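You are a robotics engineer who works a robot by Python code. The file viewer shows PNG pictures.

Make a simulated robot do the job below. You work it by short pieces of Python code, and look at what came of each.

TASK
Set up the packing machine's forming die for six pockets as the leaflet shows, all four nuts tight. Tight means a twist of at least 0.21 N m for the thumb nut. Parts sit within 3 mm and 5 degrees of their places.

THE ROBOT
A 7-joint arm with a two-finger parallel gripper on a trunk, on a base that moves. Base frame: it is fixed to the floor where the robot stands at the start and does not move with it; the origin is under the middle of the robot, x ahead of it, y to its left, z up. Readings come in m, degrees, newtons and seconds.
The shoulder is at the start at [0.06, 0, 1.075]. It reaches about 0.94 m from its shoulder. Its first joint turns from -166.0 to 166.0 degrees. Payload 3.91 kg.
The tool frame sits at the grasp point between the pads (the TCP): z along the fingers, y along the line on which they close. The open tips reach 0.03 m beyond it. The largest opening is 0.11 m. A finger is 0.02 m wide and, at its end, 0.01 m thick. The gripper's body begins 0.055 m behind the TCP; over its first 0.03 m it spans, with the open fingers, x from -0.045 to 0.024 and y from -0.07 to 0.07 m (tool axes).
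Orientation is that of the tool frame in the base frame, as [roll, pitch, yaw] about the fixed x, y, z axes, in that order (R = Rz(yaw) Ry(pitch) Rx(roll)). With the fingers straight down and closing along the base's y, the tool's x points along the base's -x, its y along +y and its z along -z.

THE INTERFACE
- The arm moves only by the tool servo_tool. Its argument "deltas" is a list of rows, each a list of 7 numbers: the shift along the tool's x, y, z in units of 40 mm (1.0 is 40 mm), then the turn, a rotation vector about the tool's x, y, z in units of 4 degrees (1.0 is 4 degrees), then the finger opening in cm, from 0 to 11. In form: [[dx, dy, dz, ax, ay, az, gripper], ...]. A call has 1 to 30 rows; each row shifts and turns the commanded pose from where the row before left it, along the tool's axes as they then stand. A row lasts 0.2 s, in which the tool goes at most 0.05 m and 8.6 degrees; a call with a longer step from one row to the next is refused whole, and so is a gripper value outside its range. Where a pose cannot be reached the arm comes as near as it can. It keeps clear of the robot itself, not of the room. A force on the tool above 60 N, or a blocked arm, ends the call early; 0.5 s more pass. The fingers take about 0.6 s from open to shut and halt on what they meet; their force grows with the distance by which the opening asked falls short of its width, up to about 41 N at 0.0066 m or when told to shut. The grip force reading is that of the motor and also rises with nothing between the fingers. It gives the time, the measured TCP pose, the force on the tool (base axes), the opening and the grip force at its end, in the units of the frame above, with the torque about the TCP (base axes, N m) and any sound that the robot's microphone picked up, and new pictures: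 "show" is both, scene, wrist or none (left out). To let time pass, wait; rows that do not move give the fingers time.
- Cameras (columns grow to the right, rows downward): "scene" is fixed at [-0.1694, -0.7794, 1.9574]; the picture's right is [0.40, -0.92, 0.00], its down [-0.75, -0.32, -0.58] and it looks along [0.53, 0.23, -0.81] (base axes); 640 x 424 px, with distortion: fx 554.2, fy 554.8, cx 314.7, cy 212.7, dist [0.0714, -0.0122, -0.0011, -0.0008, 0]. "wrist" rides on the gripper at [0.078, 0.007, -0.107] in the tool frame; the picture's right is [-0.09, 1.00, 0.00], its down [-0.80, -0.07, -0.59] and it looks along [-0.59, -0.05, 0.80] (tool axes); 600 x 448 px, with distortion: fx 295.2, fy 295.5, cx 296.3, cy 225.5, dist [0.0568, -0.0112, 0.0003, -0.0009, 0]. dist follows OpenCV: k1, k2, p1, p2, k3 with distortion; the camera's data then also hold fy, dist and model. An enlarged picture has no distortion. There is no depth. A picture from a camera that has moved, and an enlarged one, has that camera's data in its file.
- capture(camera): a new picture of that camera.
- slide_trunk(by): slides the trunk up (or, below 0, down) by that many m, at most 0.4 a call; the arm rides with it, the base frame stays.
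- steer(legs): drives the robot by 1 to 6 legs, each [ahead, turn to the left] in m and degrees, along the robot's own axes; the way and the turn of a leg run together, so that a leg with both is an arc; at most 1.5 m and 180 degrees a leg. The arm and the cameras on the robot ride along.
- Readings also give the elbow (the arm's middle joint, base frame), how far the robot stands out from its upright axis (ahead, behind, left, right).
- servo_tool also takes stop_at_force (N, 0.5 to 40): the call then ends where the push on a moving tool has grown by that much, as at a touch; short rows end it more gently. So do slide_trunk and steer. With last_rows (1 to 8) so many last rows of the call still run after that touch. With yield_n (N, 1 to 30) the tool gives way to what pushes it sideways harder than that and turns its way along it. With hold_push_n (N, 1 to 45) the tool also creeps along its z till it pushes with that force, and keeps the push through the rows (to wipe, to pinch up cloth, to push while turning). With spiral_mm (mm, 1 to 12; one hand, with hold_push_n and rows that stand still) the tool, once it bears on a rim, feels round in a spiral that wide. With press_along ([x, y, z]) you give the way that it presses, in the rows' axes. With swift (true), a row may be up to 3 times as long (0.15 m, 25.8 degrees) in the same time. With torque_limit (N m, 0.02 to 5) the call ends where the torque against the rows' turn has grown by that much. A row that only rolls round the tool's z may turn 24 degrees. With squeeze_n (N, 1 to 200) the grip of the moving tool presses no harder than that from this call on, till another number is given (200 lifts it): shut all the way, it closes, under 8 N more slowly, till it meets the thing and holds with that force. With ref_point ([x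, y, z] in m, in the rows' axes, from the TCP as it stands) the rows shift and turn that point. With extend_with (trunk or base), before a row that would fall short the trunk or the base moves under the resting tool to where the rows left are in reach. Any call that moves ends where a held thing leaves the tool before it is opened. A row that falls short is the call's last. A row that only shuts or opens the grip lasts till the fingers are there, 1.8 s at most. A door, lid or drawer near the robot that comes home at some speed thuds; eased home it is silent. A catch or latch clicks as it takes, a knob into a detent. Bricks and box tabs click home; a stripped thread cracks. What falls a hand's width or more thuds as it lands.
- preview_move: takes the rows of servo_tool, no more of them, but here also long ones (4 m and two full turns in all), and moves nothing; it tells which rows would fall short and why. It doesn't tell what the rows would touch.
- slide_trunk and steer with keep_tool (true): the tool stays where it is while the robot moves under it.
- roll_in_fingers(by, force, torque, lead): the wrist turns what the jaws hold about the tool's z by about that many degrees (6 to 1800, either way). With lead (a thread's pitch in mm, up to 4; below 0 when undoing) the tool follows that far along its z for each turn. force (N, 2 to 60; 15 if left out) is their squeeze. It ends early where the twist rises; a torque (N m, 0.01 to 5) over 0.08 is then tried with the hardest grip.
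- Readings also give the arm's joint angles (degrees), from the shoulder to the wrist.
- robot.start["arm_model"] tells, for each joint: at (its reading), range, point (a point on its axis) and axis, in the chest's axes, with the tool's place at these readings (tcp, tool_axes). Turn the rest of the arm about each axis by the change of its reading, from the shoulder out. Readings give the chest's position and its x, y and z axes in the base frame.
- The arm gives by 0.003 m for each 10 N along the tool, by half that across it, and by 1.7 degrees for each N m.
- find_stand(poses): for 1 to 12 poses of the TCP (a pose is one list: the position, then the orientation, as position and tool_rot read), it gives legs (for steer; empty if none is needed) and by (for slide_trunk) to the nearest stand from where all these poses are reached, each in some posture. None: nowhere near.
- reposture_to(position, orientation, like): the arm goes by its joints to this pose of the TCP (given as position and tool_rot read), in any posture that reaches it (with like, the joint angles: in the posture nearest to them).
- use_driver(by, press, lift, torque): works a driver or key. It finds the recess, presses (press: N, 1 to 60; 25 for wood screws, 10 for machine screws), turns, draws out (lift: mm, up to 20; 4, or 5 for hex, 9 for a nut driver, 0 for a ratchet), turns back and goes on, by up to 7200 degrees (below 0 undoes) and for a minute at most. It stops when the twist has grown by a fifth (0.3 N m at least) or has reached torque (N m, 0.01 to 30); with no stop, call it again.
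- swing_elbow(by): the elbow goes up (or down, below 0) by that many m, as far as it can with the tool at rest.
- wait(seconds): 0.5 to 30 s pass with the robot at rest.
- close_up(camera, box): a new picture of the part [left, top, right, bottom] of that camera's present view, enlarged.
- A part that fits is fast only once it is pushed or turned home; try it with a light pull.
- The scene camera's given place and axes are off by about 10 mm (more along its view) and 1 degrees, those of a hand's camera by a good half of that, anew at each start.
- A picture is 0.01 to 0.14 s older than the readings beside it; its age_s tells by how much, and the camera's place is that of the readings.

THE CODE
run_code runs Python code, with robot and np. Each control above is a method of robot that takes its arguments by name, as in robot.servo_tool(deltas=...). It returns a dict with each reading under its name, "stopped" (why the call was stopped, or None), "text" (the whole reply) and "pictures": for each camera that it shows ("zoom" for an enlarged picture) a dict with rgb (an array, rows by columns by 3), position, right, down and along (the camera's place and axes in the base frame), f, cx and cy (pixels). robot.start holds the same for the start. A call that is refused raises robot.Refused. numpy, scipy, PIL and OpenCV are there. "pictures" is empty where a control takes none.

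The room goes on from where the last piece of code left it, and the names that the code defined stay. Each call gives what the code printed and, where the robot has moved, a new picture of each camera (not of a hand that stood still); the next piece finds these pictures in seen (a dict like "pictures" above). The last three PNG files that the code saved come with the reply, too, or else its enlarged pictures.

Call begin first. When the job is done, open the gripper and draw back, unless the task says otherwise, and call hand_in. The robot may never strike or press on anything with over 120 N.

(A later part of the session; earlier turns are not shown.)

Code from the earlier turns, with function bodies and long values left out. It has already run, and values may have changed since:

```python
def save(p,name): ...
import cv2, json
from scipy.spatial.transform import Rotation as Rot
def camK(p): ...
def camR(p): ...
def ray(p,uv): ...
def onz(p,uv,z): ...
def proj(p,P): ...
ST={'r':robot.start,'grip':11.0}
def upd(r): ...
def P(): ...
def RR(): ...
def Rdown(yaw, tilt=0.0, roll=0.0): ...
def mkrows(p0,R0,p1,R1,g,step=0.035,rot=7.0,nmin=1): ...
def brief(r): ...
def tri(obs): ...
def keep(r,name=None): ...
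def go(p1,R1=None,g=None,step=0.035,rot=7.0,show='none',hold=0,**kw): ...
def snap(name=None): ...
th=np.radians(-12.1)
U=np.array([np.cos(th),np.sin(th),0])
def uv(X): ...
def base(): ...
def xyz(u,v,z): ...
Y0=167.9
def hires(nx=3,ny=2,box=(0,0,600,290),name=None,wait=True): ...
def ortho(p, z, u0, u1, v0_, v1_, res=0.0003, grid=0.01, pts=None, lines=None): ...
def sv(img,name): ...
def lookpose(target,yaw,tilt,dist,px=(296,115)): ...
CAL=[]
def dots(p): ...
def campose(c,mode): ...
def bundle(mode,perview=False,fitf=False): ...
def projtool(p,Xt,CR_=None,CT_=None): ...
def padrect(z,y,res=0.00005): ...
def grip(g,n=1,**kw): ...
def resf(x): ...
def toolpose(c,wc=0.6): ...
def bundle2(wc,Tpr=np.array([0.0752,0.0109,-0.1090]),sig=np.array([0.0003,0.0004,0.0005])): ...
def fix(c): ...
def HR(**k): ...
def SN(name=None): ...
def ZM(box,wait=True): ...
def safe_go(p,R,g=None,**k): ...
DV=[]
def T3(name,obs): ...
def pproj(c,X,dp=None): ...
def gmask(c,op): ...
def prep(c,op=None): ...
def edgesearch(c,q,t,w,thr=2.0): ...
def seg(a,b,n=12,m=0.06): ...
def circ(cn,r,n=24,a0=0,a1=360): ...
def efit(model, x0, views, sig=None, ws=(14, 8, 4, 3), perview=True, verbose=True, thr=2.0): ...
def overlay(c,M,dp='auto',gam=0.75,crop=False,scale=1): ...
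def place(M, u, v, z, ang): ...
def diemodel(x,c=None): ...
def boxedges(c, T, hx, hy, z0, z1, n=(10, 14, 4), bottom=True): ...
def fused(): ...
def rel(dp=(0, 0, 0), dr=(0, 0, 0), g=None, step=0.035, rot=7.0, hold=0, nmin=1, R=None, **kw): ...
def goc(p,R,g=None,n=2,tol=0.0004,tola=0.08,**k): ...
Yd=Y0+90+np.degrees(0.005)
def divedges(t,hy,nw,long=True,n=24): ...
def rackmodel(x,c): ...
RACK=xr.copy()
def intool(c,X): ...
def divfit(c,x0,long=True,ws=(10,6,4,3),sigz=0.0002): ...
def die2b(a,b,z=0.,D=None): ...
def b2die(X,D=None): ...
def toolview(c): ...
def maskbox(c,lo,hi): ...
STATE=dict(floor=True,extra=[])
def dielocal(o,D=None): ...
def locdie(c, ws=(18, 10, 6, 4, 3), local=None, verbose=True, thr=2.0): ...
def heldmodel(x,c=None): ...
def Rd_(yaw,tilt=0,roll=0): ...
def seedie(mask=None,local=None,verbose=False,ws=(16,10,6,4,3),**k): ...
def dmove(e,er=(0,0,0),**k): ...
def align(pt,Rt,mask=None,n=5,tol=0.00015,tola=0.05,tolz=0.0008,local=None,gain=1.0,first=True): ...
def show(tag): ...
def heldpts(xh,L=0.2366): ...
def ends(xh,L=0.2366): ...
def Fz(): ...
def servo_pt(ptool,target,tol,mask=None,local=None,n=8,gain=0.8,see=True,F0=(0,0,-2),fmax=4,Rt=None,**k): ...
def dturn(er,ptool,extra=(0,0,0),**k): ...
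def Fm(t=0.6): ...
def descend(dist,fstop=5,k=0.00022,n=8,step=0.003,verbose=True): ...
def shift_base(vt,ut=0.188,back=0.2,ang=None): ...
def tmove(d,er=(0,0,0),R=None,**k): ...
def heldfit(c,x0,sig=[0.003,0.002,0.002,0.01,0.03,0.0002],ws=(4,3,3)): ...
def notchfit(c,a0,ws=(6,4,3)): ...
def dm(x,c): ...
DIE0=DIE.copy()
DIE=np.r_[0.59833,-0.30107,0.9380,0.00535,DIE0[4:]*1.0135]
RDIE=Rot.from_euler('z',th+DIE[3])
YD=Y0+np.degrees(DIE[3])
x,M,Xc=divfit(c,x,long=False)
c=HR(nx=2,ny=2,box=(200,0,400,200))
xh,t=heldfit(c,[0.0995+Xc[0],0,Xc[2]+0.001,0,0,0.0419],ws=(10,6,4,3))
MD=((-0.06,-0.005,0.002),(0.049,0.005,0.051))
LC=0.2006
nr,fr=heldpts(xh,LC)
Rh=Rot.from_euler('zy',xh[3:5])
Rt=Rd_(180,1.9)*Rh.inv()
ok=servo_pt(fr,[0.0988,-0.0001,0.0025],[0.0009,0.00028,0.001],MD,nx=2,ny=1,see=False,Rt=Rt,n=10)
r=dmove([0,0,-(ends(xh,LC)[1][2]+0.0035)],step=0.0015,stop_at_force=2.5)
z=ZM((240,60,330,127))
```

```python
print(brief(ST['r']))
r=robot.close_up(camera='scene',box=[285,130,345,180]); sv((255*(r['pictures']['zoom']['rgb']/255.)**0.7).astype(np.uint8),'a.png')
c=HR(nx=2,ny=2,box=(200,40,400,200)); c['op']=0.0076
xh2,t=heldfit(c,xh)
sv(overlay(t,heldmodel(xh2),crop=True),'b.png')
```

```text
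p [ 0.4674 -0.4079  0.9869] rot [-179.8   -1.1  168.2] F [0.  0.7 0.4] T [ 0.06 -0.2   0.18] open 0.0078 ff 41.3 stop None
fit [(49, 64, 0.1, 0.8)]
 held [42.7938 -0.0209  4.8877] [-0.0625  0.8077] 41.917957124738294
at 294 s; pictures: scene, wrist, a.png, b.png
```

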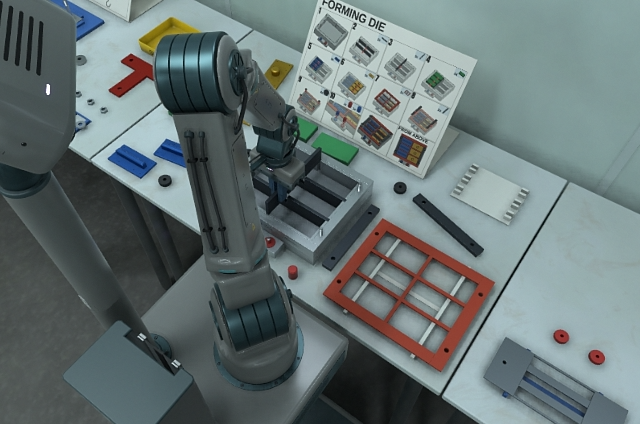

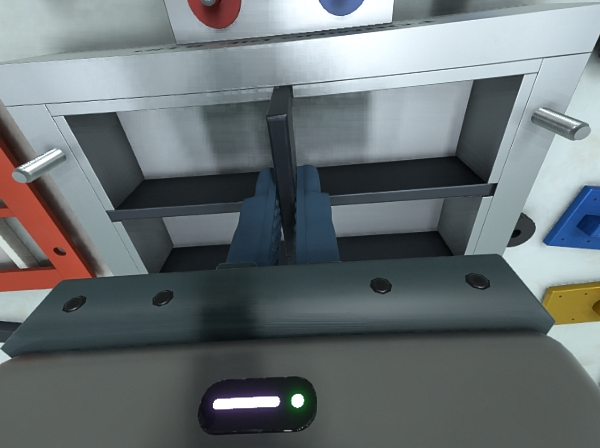

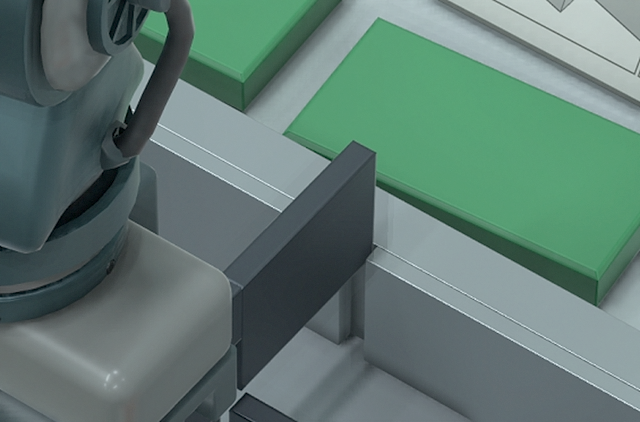

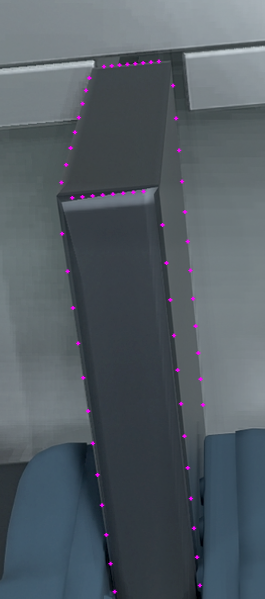

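```python
r=dmove([-0.001,0.0005,0.004],step=0.002); 
ok=servo_pt(fr,[0.0985,0.0003,0.0005],[0.0009,0.0003,0.0012],MD,nx=2,ny=1,n=10); print([e*1000 for e in ends(xh,LC)]); assert ok
r=dmove([0,0,-(ends(xh,LC)[1][2]+0.0052)],step=0.0015,stop_at_force=2.5); print(brief(r))
seedie(MD,nx=2,ny=1); print([e*1000 for e in ends(xh,LC)]); print(brief(ST['r']))
r=robot.close_up(camera='scene',box=[285,130,345,180]); sv((255*(r['pictures']['zoom']['rgb']/255.)**0.7).astype(np.uint8),'a.png')
```

```text
0 err [0.35 0.85 2.51] rot [  0.22  -1.65 179.68] F [0.2, 0.7, -1.9] off [-0.1 -0.1 -0.3]
1 err [-0.32  0.45 -0.91] rot [  0.24  -1.63 179.66] F [0.6, 1.4, -1.6] off [ 0.3 -0.6 -0.3]
2 err [-0.32  0.43 -0.86] rot [  0.22  -1.62 179.67] F [0.3, 0.0, -1.7] off [ 0.2 -0.6 -0.3]
3 err [ 0.36 -0.57 -0.18] rot [  0.26  -1.62 179.66] F [-1.0, 0.2, -0.5] off [ 0.1 -0.1 -0.9]
4 err [-0.19  0.12 -0.57] rot [  0.22  -1.62 179.66] F [-1.2, -0.7, -1.9] off [-0.   0.2  0. ]
[array([-101.7609,    1.2812,    8.7621]), array([98.6887,  0.1777,  1.0737])]
p [ 0.4663 -0.4055  0.9884] rot [-179.7   -1.6  167.8] F [-0.5 -0.7 -0.8] T [ 0.01  0.09 -0.04] open 0.0078 ff 41.6 stop stopped in row 5: the force on the tool changed by as much as was asked; the commanded pose now lies on the row's line, as far along as the tool got
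[array([-102.2728,    2.1323,    4.1462]), array([98.2055,  0.4617, -2.6375])]
p [ 0.4663 -0.405   0.9881] rot [-179.7   -1.4  167.6] F [-0.6 -1.8 -0.2] T [-0.08 -0.01 -0.09] open 0.0078 ff 41.1 stop None
at 302 s; pictures: scene, wrist, a.png
```

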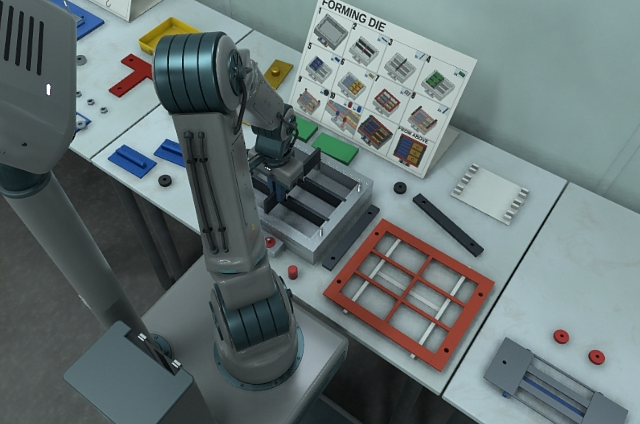

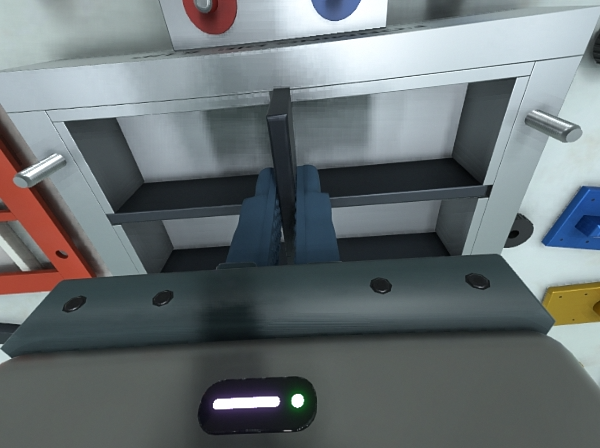

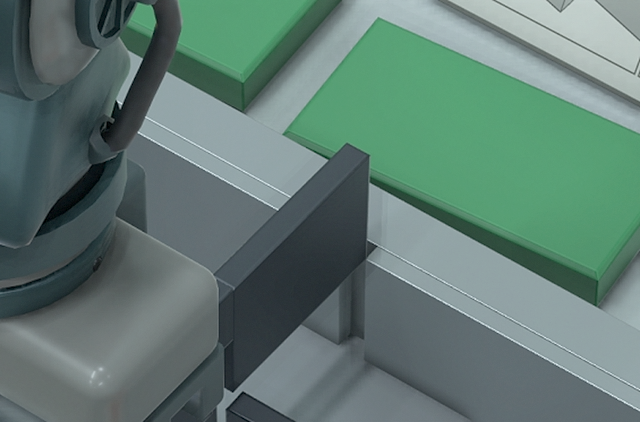

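```python
z=robot.close_up(camera='scene',box=[265,120,371,190])['pictures']['zoom']; print(z['rgb'].shape,z['f'])
im=(255*(z['rgb']/255.)**0.6).astype(np.uint8)
sv(cv2.resize(im[150:270,250:390],None,fx=7,fy=7,interpolation=cv2.INTER_CUBIC),'a.png')
```

```text
(422, 640, 3) 3348.4
at 302 s; pictures: a.png
```

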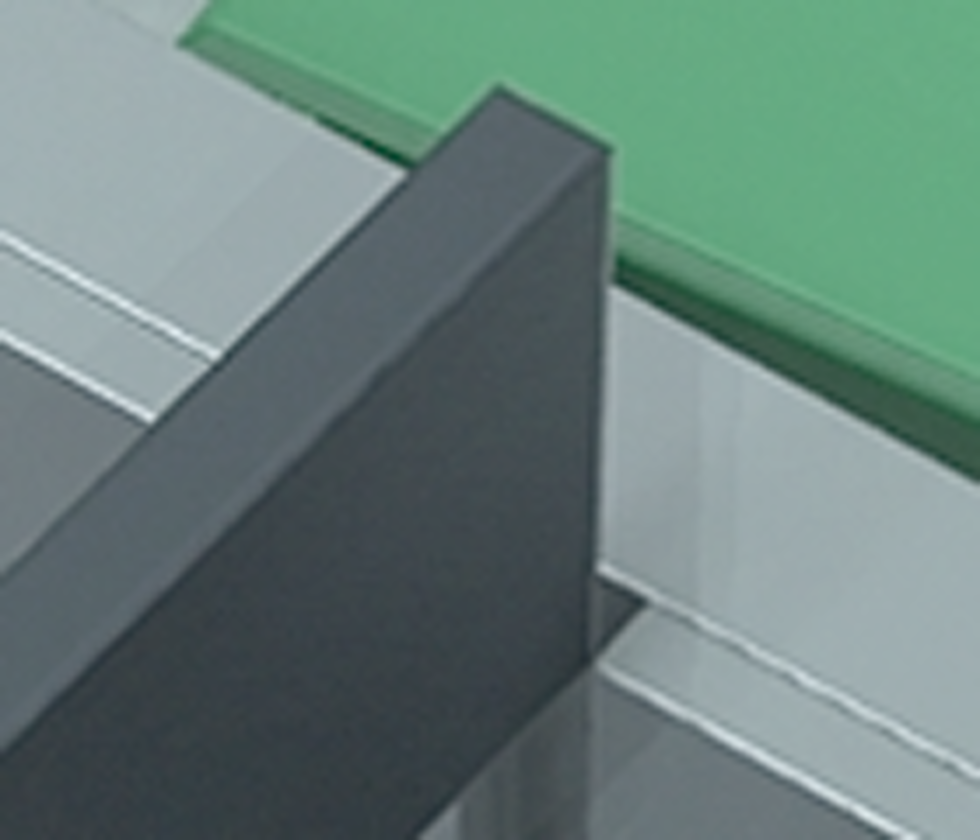

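```python
def FT(n=8):
    Fs=[];Ts=[]
    for i in range(n):
        r=upd(robot.wait(seconds=0.5)); Fs.append(r['contact_force']); Ts.append(r['torque'])
    return RDIE.inv().apply(np.mean(Fs,0)),RDIE.inv().apply(np.mean(Ts,0))
r=dmove([0,-0.0012,0.004]); F0,T0=FT(10); print(F0,T0)
seedie(MD,nx=2,ny=1); print([e*1000 for e in ends(xh,LC)])
r=dmove([0,0,-0.0062],step=0.002); F1,T1=FT(10); dF=F1-F0; dT=T1-T0; print(dF,dT)
seedie(MD,nx=2,ny=1); print([e*1000 for e in ends(xh,LC)],ST['pd']*1000)
# T_b = z*Fa - a*Fz
print('contact a',1000*(ST['pd'][0]+(-0.048*dF[0]-dT[1])/dF[2]))
z=robot.close_up(camera='scene',box=[265,120,371,190])['pictures']['zoom']
im=(255*(z['rgb']/255.)**0.6).astype(np.uint8)
sv(cv2.resize(im[150:340,180:390],None,fx=5,fy=5,interpolation=cv2.INTER_CUBIC),'a.png')
```

```text
[ 0.0257 -0.0253 -1.53  ] [-0.0051  0.0929  0.005 ]
[array([-102.3146,   -0.0726,    8.077 ]), array([98.1325, -1.106 ,  0.3151])]
[ 0.0001  0.6845 -0.18  ] [0.049  0.0051 0.112 ]
[array([-102.5292,   -0.2109,    3.3018]), array([97.92  , -0.6207, -4.4658])] [-57.9123  -0.2418  48.78  ]
contact a -29.43719891640014
at 315 s; pictures: scene, wrist, a.png
```

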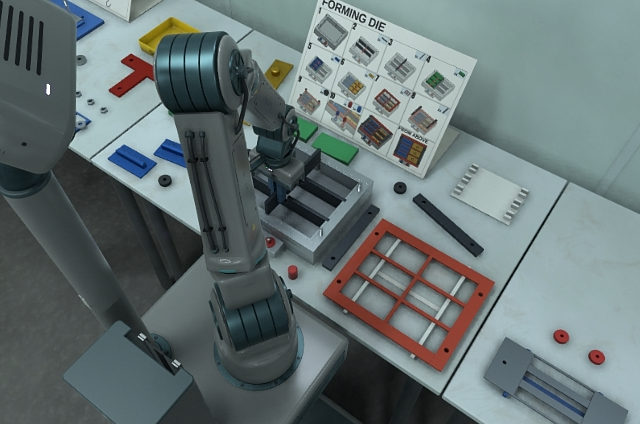

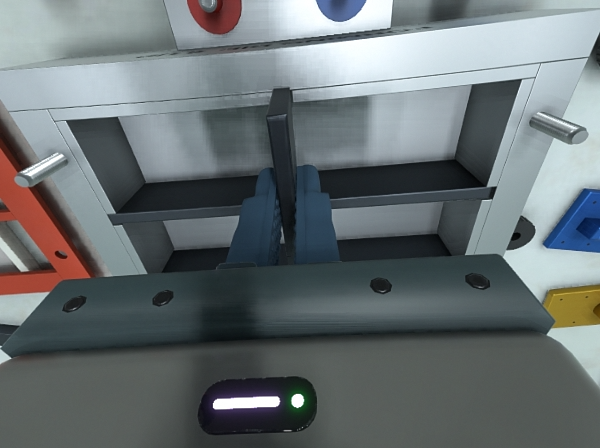

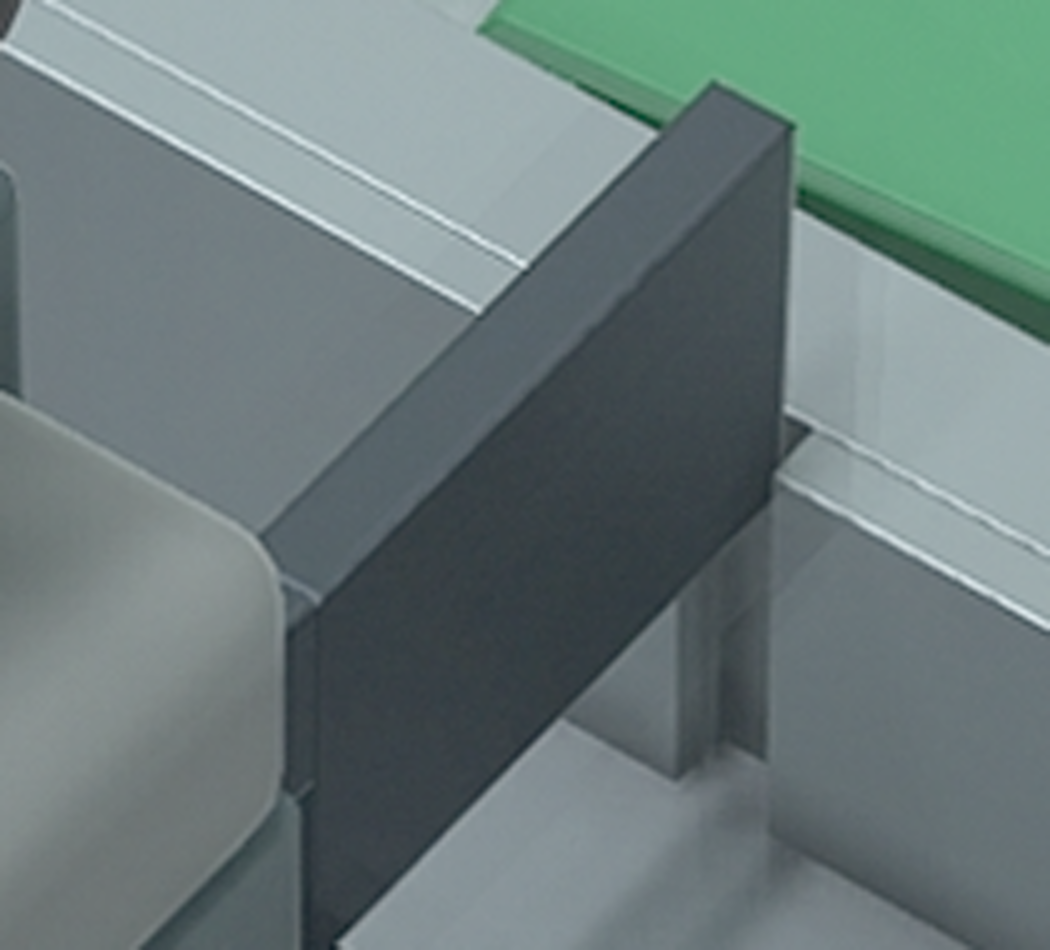

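```python
LC=0.1993; nr,fr=heldpts(xh,LC)
ok=servo_pt(nr,[-0.0995,-0.0002,0.0026],[0.00045,0.00035,0.0012],MD,nx=2,ny=1,see=False,n=8,fmax=3,F0=(0,0,-1.5)); print([e*1000 for e in ends(xh,LC)]); assert ok
r=dturn([0,-1.6,0],fr,step=0.001,stop_at_force=3); print(brief(r))
seedie(MD,nx=2,ny=1); print([e*1000 for e in ends(xh,LC)]); print(FT(3))
z=ZM((240,60,330,127)); save(z,'a.png')
```

```text
0 err [ 3.03  0.01 -0.7 ] rot [  0.13  -1.65 179.86] F [0.1, 1.4, -2.3] off [-0.3 -0.9 -0.3]
1 err [ 0.11 -1.1  -0.02] rot [  0.18  -1.63 179.67] F [-0.2, 0.1, -2.6] off [-0.6 -0.9 -0. ]
2 err [ 0.38 -0.17 -0.38] rot [  0.18  -1.68 179.81] F [0.1, 0.5, -1.8] off [-0.7 -0.9 -0.3]
[array([-99.8823,  -0.032 ,   2.9796]), array([99.2629, -0.6132, -4.8509])]
p [ 0.4656 -0.409   0.9813] rot [180.    0.  168.1] F [ 0.6  0.2 -1.1] T [ 0.05  0.02 -0.02] open 0.0078 ff 40.6 stop None
[array([-100.2864,   -0.0573,   -3.3756]), array([99.0025, -0.6088, -5.4102])]
(array([ 0.6092, -0.1452, -1.4   ]), array([0.0281, 0.0774, 0.0067]))
at 321 s; pictures: scene, wrist, a.png
```

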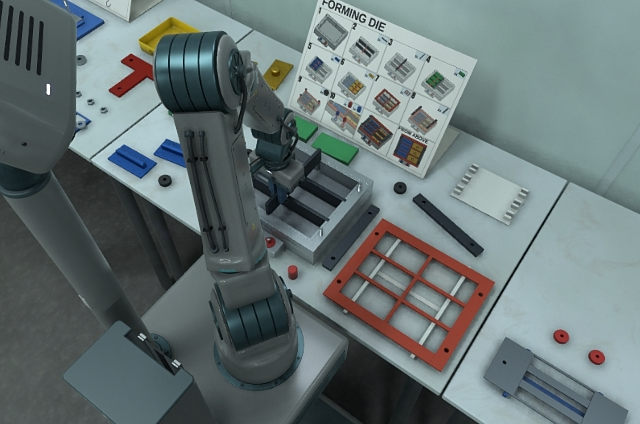

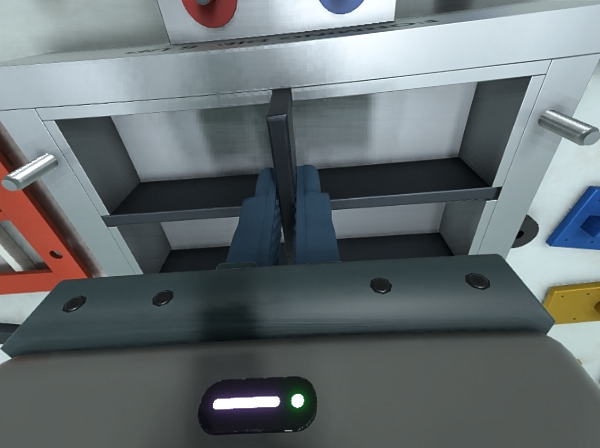

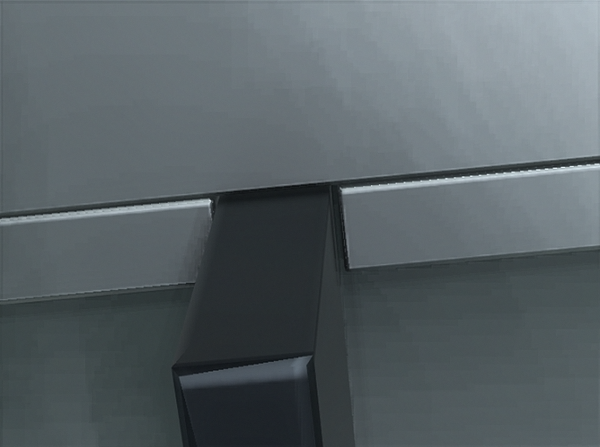

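```python
dmove([0.0007,-0.0002,0])
print(descend(0.043,fstop=4))
seedie(MD,nx=2,ny=1); print([e*1000 for e in ends(xh,LC)]); print(FT(3))
sv(ST['c']['rgb'],'a.png')
```

```text
sunk 0.0 F [-0.2  1.8 -1.8] T [0.07, 0.14, 0.03]
 sunk 13.1 F [-0.2 -1.  -2.9] T [0.0, 0.13, 0.01]
 sunk 39.5 F [-0.8  2.4 -0.3] T [-0.02, -0.04, 0.01]
 sunk 39.3 F [ 0.3  0.1 -0.7] T [0.02, -0.04, 0.01]
 sunk 39.3 F [ 0.2 -0.1 -1. ] T [0.01, -0.05, -0.04]
('blocked', np.float64(0.0393))
[array([-98.967 ,   0.0492, -42.5251]), array([100.3283,  -0.4753, -43.7959])]
(array([ 1.0158, -0.2987, -0.9   ]), array([-0.0119, -0.057 ,  0.    ]))
at 334 s; pictures: scene, wrist, a.png
```

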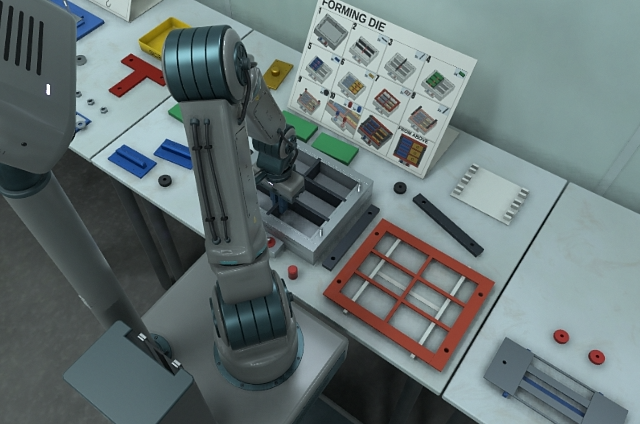

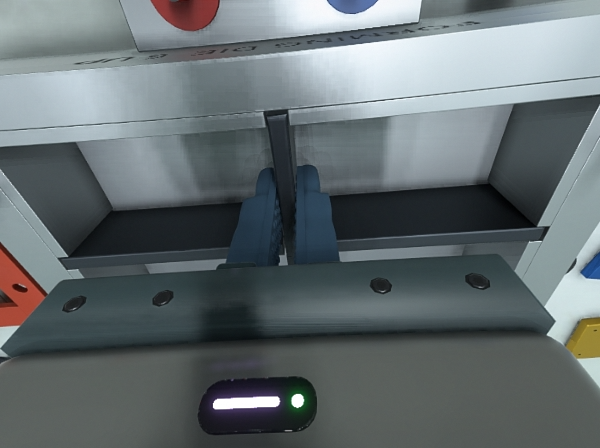

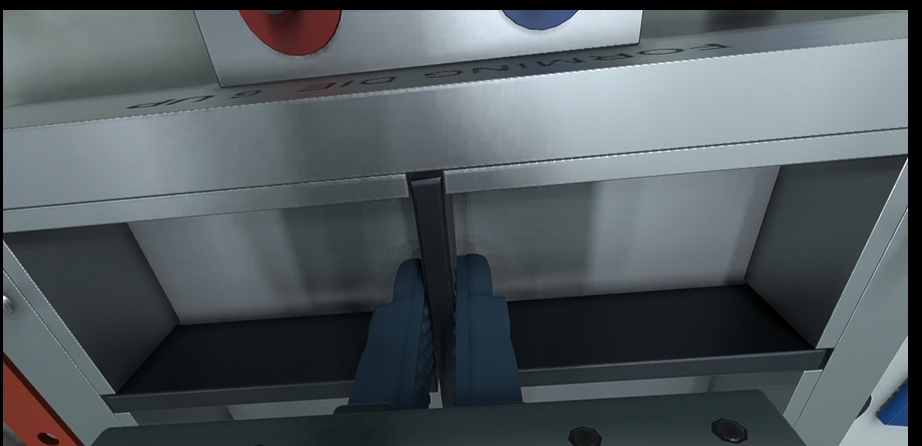

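```python
r=grip(2.4,3); print(brief(r))
r=rel([0,0,0.04],step=0.01); r=rel([0,0,0.05],step=0.03)
safe_go(die2b(0.0,0.0,0.10),Rdown(YD,8),g=11)
seedie(verbose=True); save(ST['c'],'a.png')
```

```text
p [ 0.4668 -0.4076  0.9428] rot [-179.7   -0.2  168. ] F [0.1 0.1 0.2] T [ 0.    0.03 -0.02] open 0.0236 ff 0.0 stop None
fit [(118, 304, 0.1, 1.0)]
 off [ 0.0936  1.211  -0.3744] [-0.0292  0.0279  0.0184] tool in die [  0.4393  -2.0506 101.2535] [179.6   -7.76 179.94]
at 339 s; pictures: scene, wrist, a.png
```

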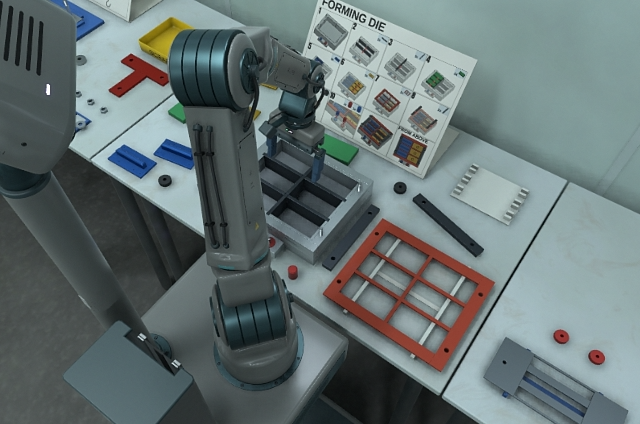

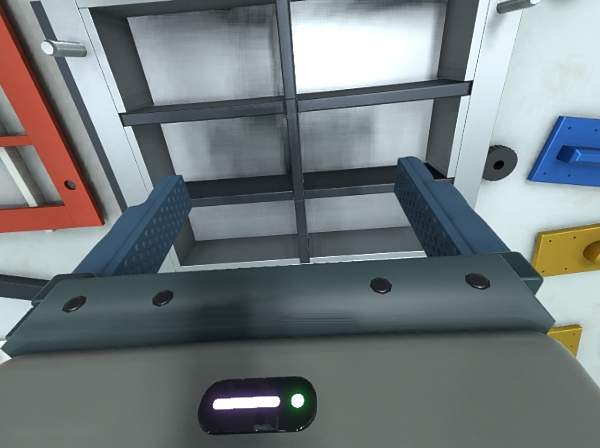

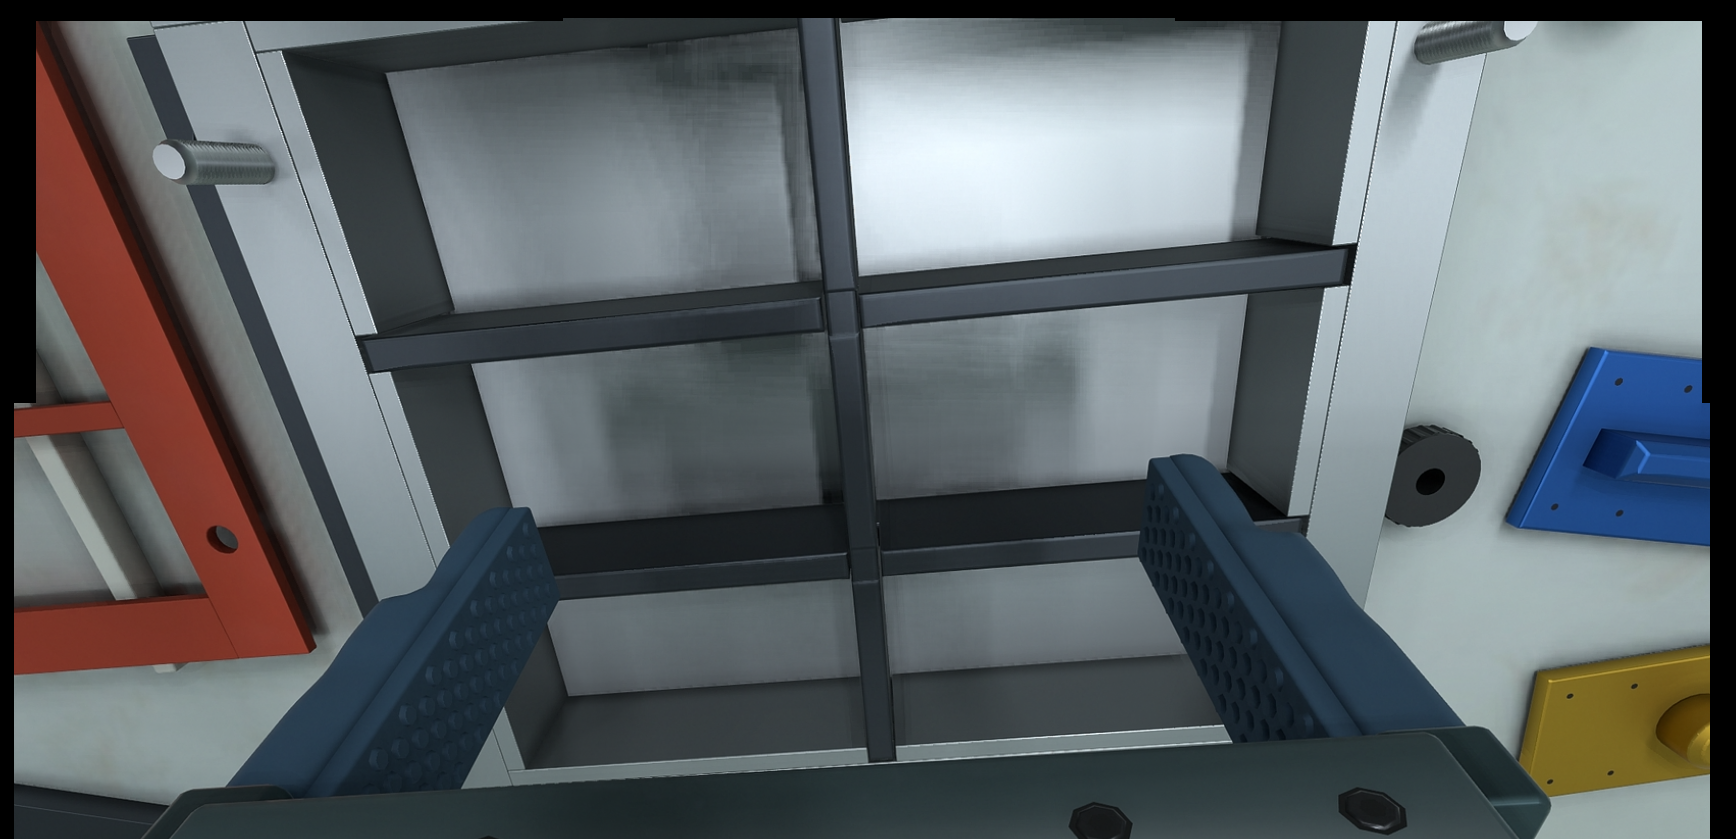

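```python
def shift_far(vt,ut=0.186):
    u,v,h=base(); s=np.sign(vt-v)
    r=upd(robot.steer(legs=[[-(u+0.0),0]])); assert not r['stopped'],r['stopped']
    r=upd(robot.steer(legs=[[0,s*88-base()[2]]])); assert not r['stopped'],r['stopped']
    r=upd(robot.steer(legs=[[abs(vt-base()[1]),0]])); assert not r['stopped'],r['stopped']; print(base())
    r=upd(robot.steer(legs=[[0,-base()[2]]])); assert not r['stopped'],r['stopped']
    r=upd(robot.steer(legs=[[0.10-base()[0],-base()[2]]])); assert not r['stopped'],r['stopped']
    r=upd(robot.steer(legs=[[ut-base()[0],0]])); print(base(),r['stopped'])
safe_go(xyz(0.56,-0.46,1.14),Rdown(YD))
shift_far(-0.20)
print(brief(ST['r']),uv(P()))
```

```text
(np.float64(0.009446723136675453), np.float64(-0.19576914828945596), 89.0)
(np.float64(0.1853252100414265), np.float64(-0.19324568953304277), -0.09999999999999964) None
p [ 0.514  -0.2796  1.1384] rot [-180.    -0.4  167.5] F [-0.4  0.2  0.3] T [ 0.02 -0.01  0.  ] open 0.1091 ff 0.1 stop None [[ 0.5612 -0.1656  1.1384]]
at 356 s; pictures: scene, wrist
```

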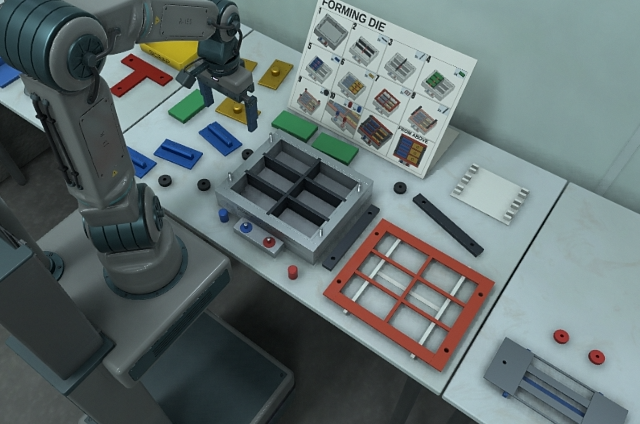

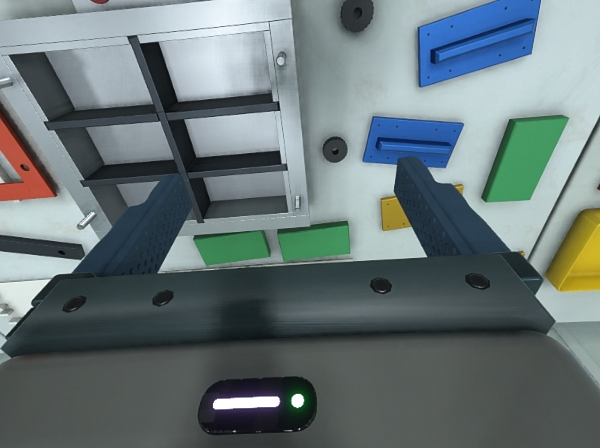

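```python
safe_go(xyz(0.68,-0.31,1.10),Rdown(YD,-45))
c=HR(nx=4,ny=2); LF=c; sv(np.ascontiguousarray(c['rgb'][::-1,::-1]),'a.png')
safe_go(xyz(0.70,-0.22,1.10),Rdown(YD,-5))
c=HR(); GV=[c]; save(c,'b.png')
```

```text
at 361 s; pictures: scene, wrist, a.png, b.png
```

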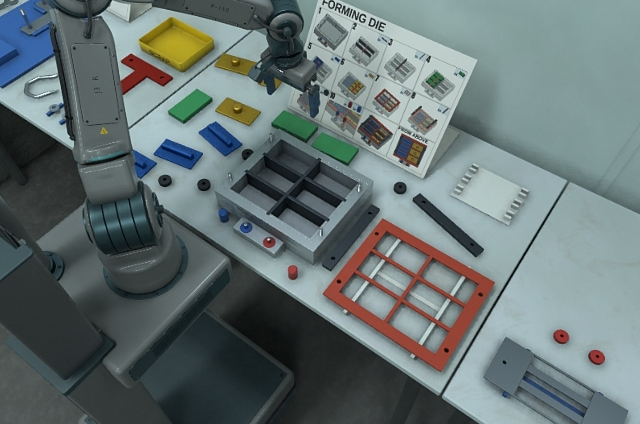

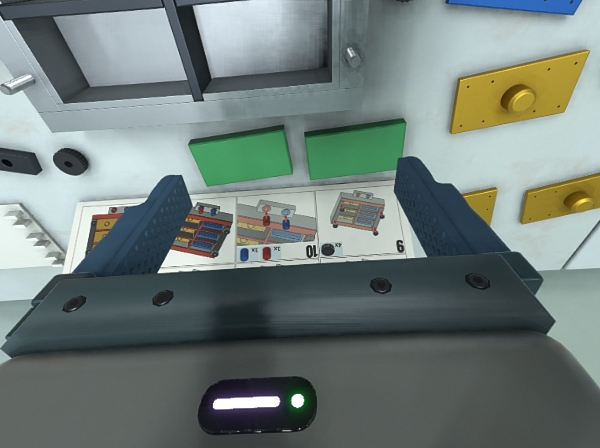

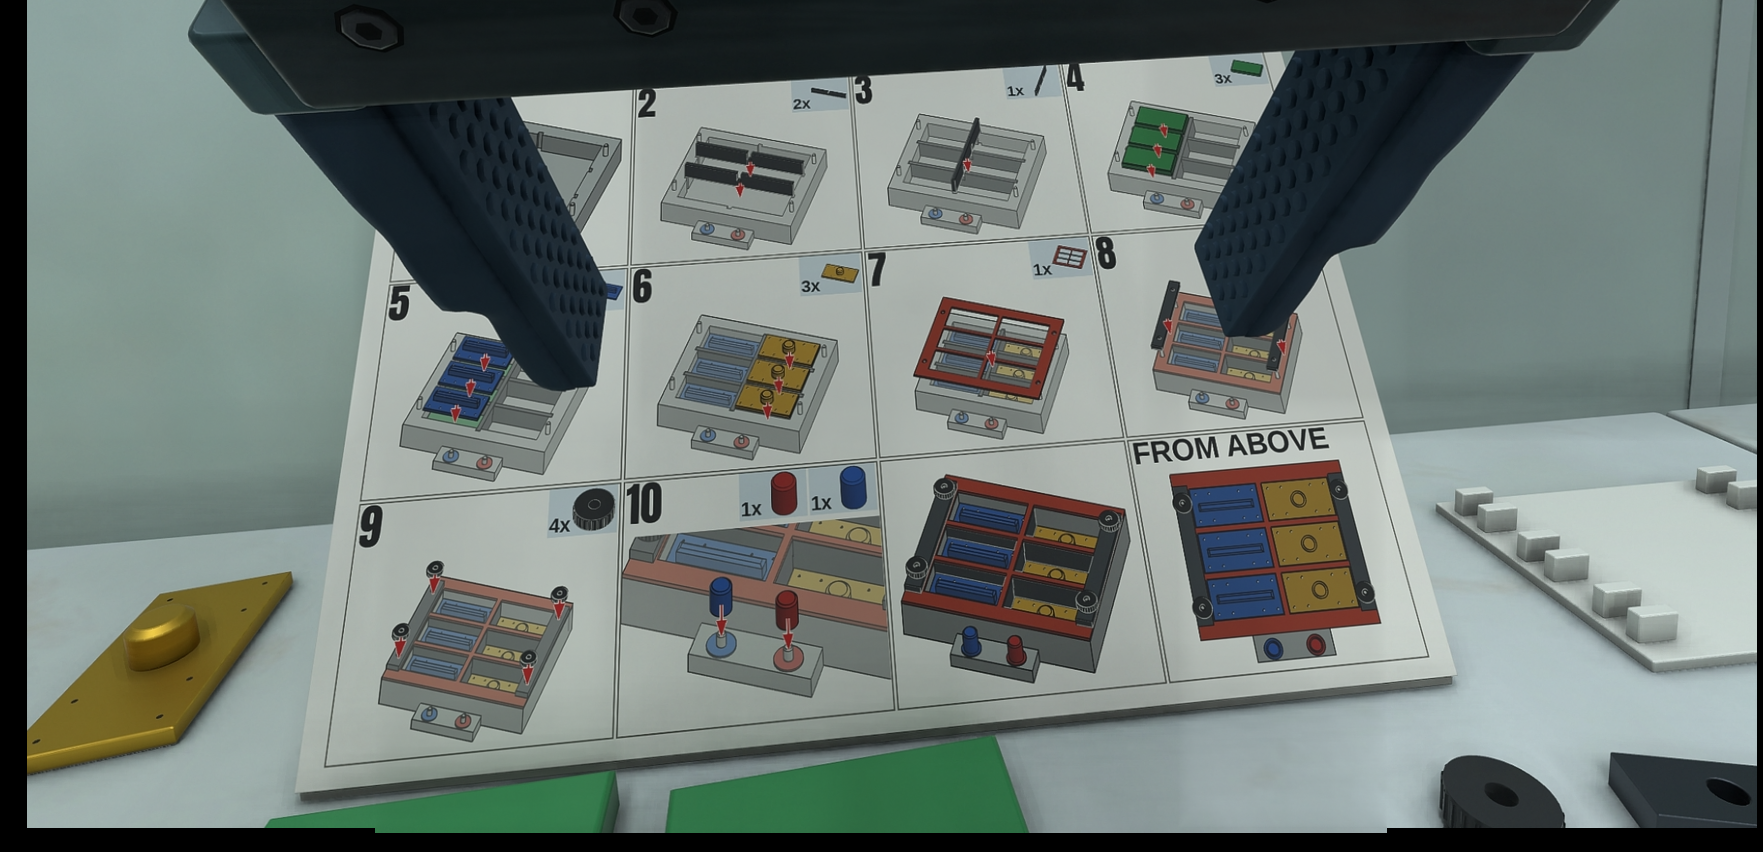

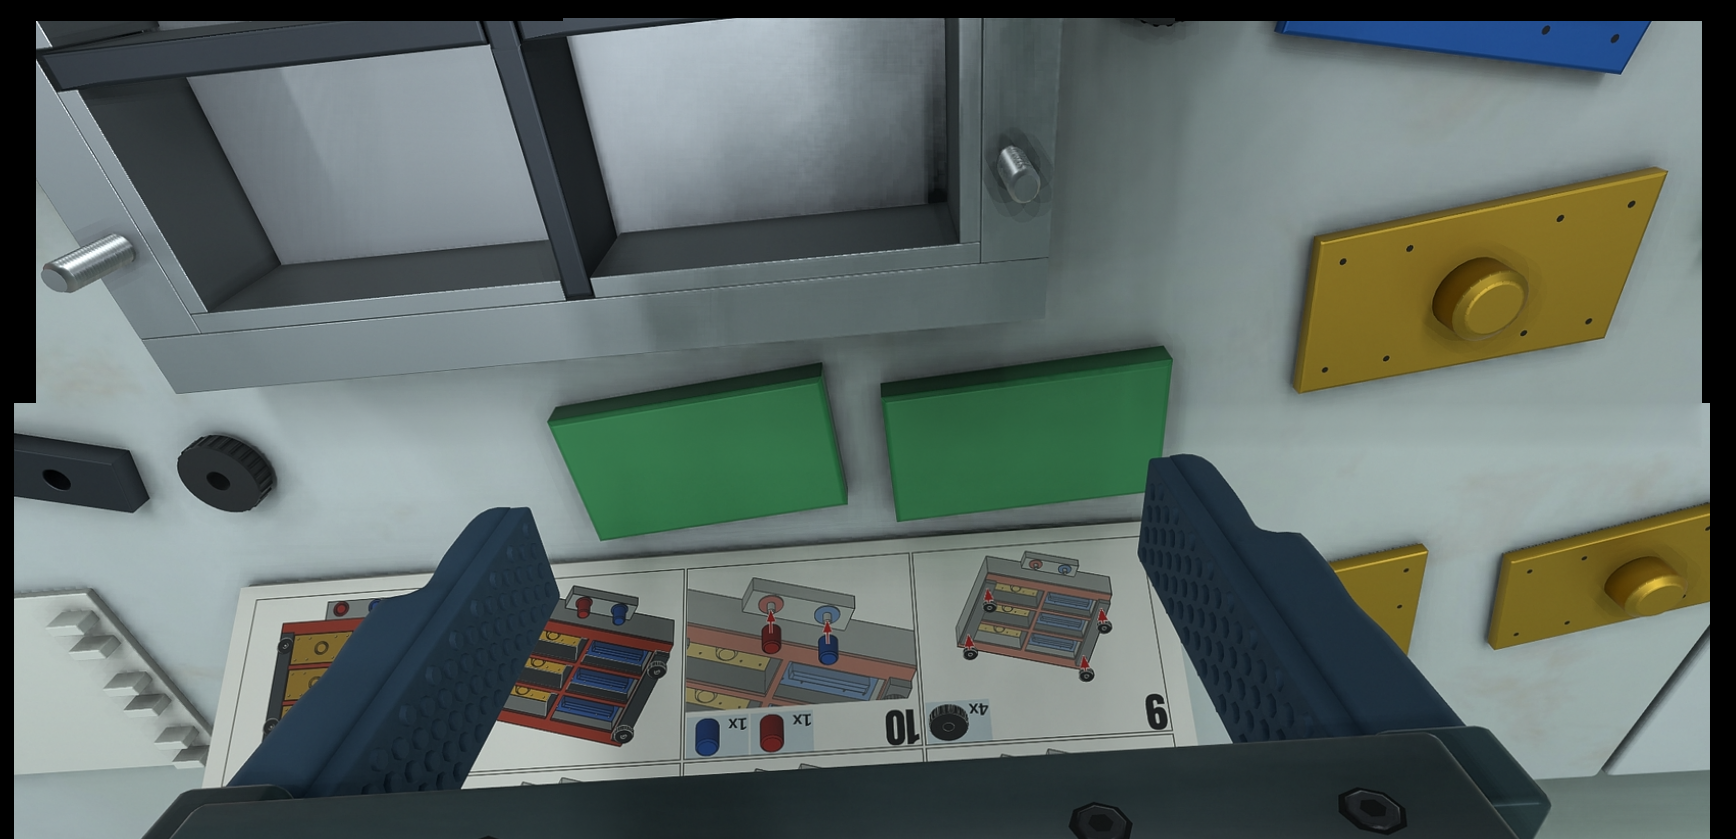

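```python
H,Wd=LF['rgb'].shape[:2]; fl=lambda x,y:(Wd-1-x,H-1-y)
c=GV[0]
a=T3('leaf BR',[(LF,fl(1451,676)),(c,(242,589))])
b=T3('leaf grid',[(LF,fl(614,738)),(c,(911,553))])
T3('leaf grid2',[(LF,fl(894,710)),(c,(686,569))])
d=T3('leaf 10',[(LF,fl(622,481)),(c,(922,746))])
print('lean',np.degrees(np.arctan2((d-b)@U,d[2]-b[2])))
T3('G1 far right',[(LF,fl(995,737)),(c,(601,541)),(DV[1],(1429,399)),(DV[2],(281,320))])
T3('G1 far left',[(LF,fl(671,790)),(c,(847,504)),(DV[1],(1451,80)),(DV[2],(381,578))])
T3('G2 far right',[(LF,fl(615,772)),(c,(897,521))])
print(uv(onz(c,[[549,421],[822,377],[847,504],[601,541],[881,397],[1172,358],[897,521]],0.894))*1000)
c=CAL[2]; print(uv(onz(c,np.array([[328,380],[490,393],[483,463],[329,448]])/0.6,0.894))*1000)
```

```text
leaf BR [ 833.1801 -513.9502  884.3654] [0.1, 0.1]
leaf grid [ 836.0356 -203.5553  888.8958] [0.5, 0.5]
leaf grid2 [ 835.3523 -304.562   890.101 ] [0.4, 0.4]
leaf 10 [ 877.3071 -204.3683  966.3591] [0.3, 0.3]
lean 28.048204932415388
G1 far right [ 815.4482 -337.7347  892.2789] [0.9, 0.7, 0.4, 1.0]
G1 far left [ 805.3835 -229.6916  893.2017] [0.9, 0.7, 0.1, 0.5]
G2 far right [ 816.766  -208.9856  892.0529] [0.6, 0.6]
[[ 758.0968 -340.7983  894.    ]
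 [ 749.1471 -233.336   894.    ]
 [ 804.8991 -228.931   894.    ]
 [ 814.5582 -336.3791  894.    ]
 [ 758.8789 -211.8129  894.    ]
 [ 752.525  -103.7576  894.    ]
 [ 814.9925 -208.5432  894.    ]]
[[728.1822  84.8572 894.    ]
 [621.0266  83.1792 894.    ]
 [621.8788 138.1278 894.    ]
 [730.4684 137.384  894.    ]]
at 361 s; pictures: none, as the robot has not moved
```

```python
def boxsil(o,ha,hb,h,ch=0.0007,n=14):
    # local box: |a|<ha, |b|<hb, top z=0; o = camera in the local frame; silhouette edges
    L=[]
    for s in(-1,1):
        if s*o[0]>ha: L.append(seg((s*ha,-hb,-h+ch/2),(s*ha,hb,-h+ch/2),n,0.06))
        else: L.append(seg((s*ha,-hb,-ch),(s*ha,hb,-ch),n,0.06))
        if s*o[1]>hb: L.append(seg((-ha,s*hb,-h+ch/2),(ha,s*hb,-h+ch/2),n,0.08))
        else: L.append(seg((-ha,s*hb,-ch),(ha,s*hb,-ch),n,0.08))
    return np.vstack(L)
def tolocal(X,x): return Rot.from_euler('z',-(th+x[3])).apply(np.asarray(X)-xyz(*x[:3]))
def chroma(c):
    d=dict(c); prep(d); im=np.sqrt(c['rgb'].astype(np.float32)+4); s=im.sum(2,keepdims=True)
    d['fimg']=cv2.GaussianBlur(im/s*600,(0,0),0.9); return d
def boxfit(views,x0,dims,free=False,ws=(20,12,6,4,3),sigz=0.0003,perview=None,verbose=True):
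    vs=[chroma(c) for c in views]; x0=np.r_[x0,dims]
    os_={id(c):tolocal(c['position'],x0) for c in vs}
    m=lambda x,c:place(boxsil(os_[id(c)],*x[4:7]),*x[:4])
    sig=[0.01,0.01,0.003 if free else sigz,0.1]+[0.003 if free else 0.00002]*3
    x=efit(m,x0,vs,sig=sig,ws=ws,perview=(len(vs)>1 if perview is None else perview),thr=1.5,verbose=verbose)
    if verbose: print('box',x[:3]*1000,np.degrees(x[3]),x[4:]*1000)
    return x,[(c,m(x,c)) for c in vs]
G=dict(G1=[0.7817,-0.285,0.893,np.radians(4.8)],G2=[0.7838,-0.1563,0.893,np.radians(3.4)],G3=[0.6755,0.111,0.893,np.radians(90.5)])
x=G['G2']
safe_go(xyz(0.74,x[1],1.06),Rdown(Y0+90+np.degrees(x[3])),g=8)
safe_go(xyz(x[0],x[1],0.99),Rdown(Y0+90+np.degrees(x[3])),step=0.02); print(brief(ST['r']),ST['r']['joint angles'])
c=HR(); c['op']=0.08; GV.append(c)
xg,ov=boxfit([GV[0],c],x,[0.028,0.054,0.014],free=True)
sv(overlay(*ov[1]),'a.png'); sv(overlay(*ov[0],crop=True,scale=2),'b.png')
```

```text
p [ 0.7348 -0.3151  0.9924] rot [-179.8    0.1  -98.7] F [-0.3 -0.4  0.5] T [-0.01 -0.01  0.  ] open 0.0802 ff 0.0 stop None [-32.0, 43.0, -39.5, 96.6, 33.3, 52.4, -114.3]
fit [(51, 56, 0.06, 1.0), (56, 56, 0.06, 1.0)]
box [ 784.6718 -155.8051  891.8258] 3.32150451458979 [28.6406 54.535  12.2447]
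at 367 s; pictures: scene, wrist, a.png, b.png
```

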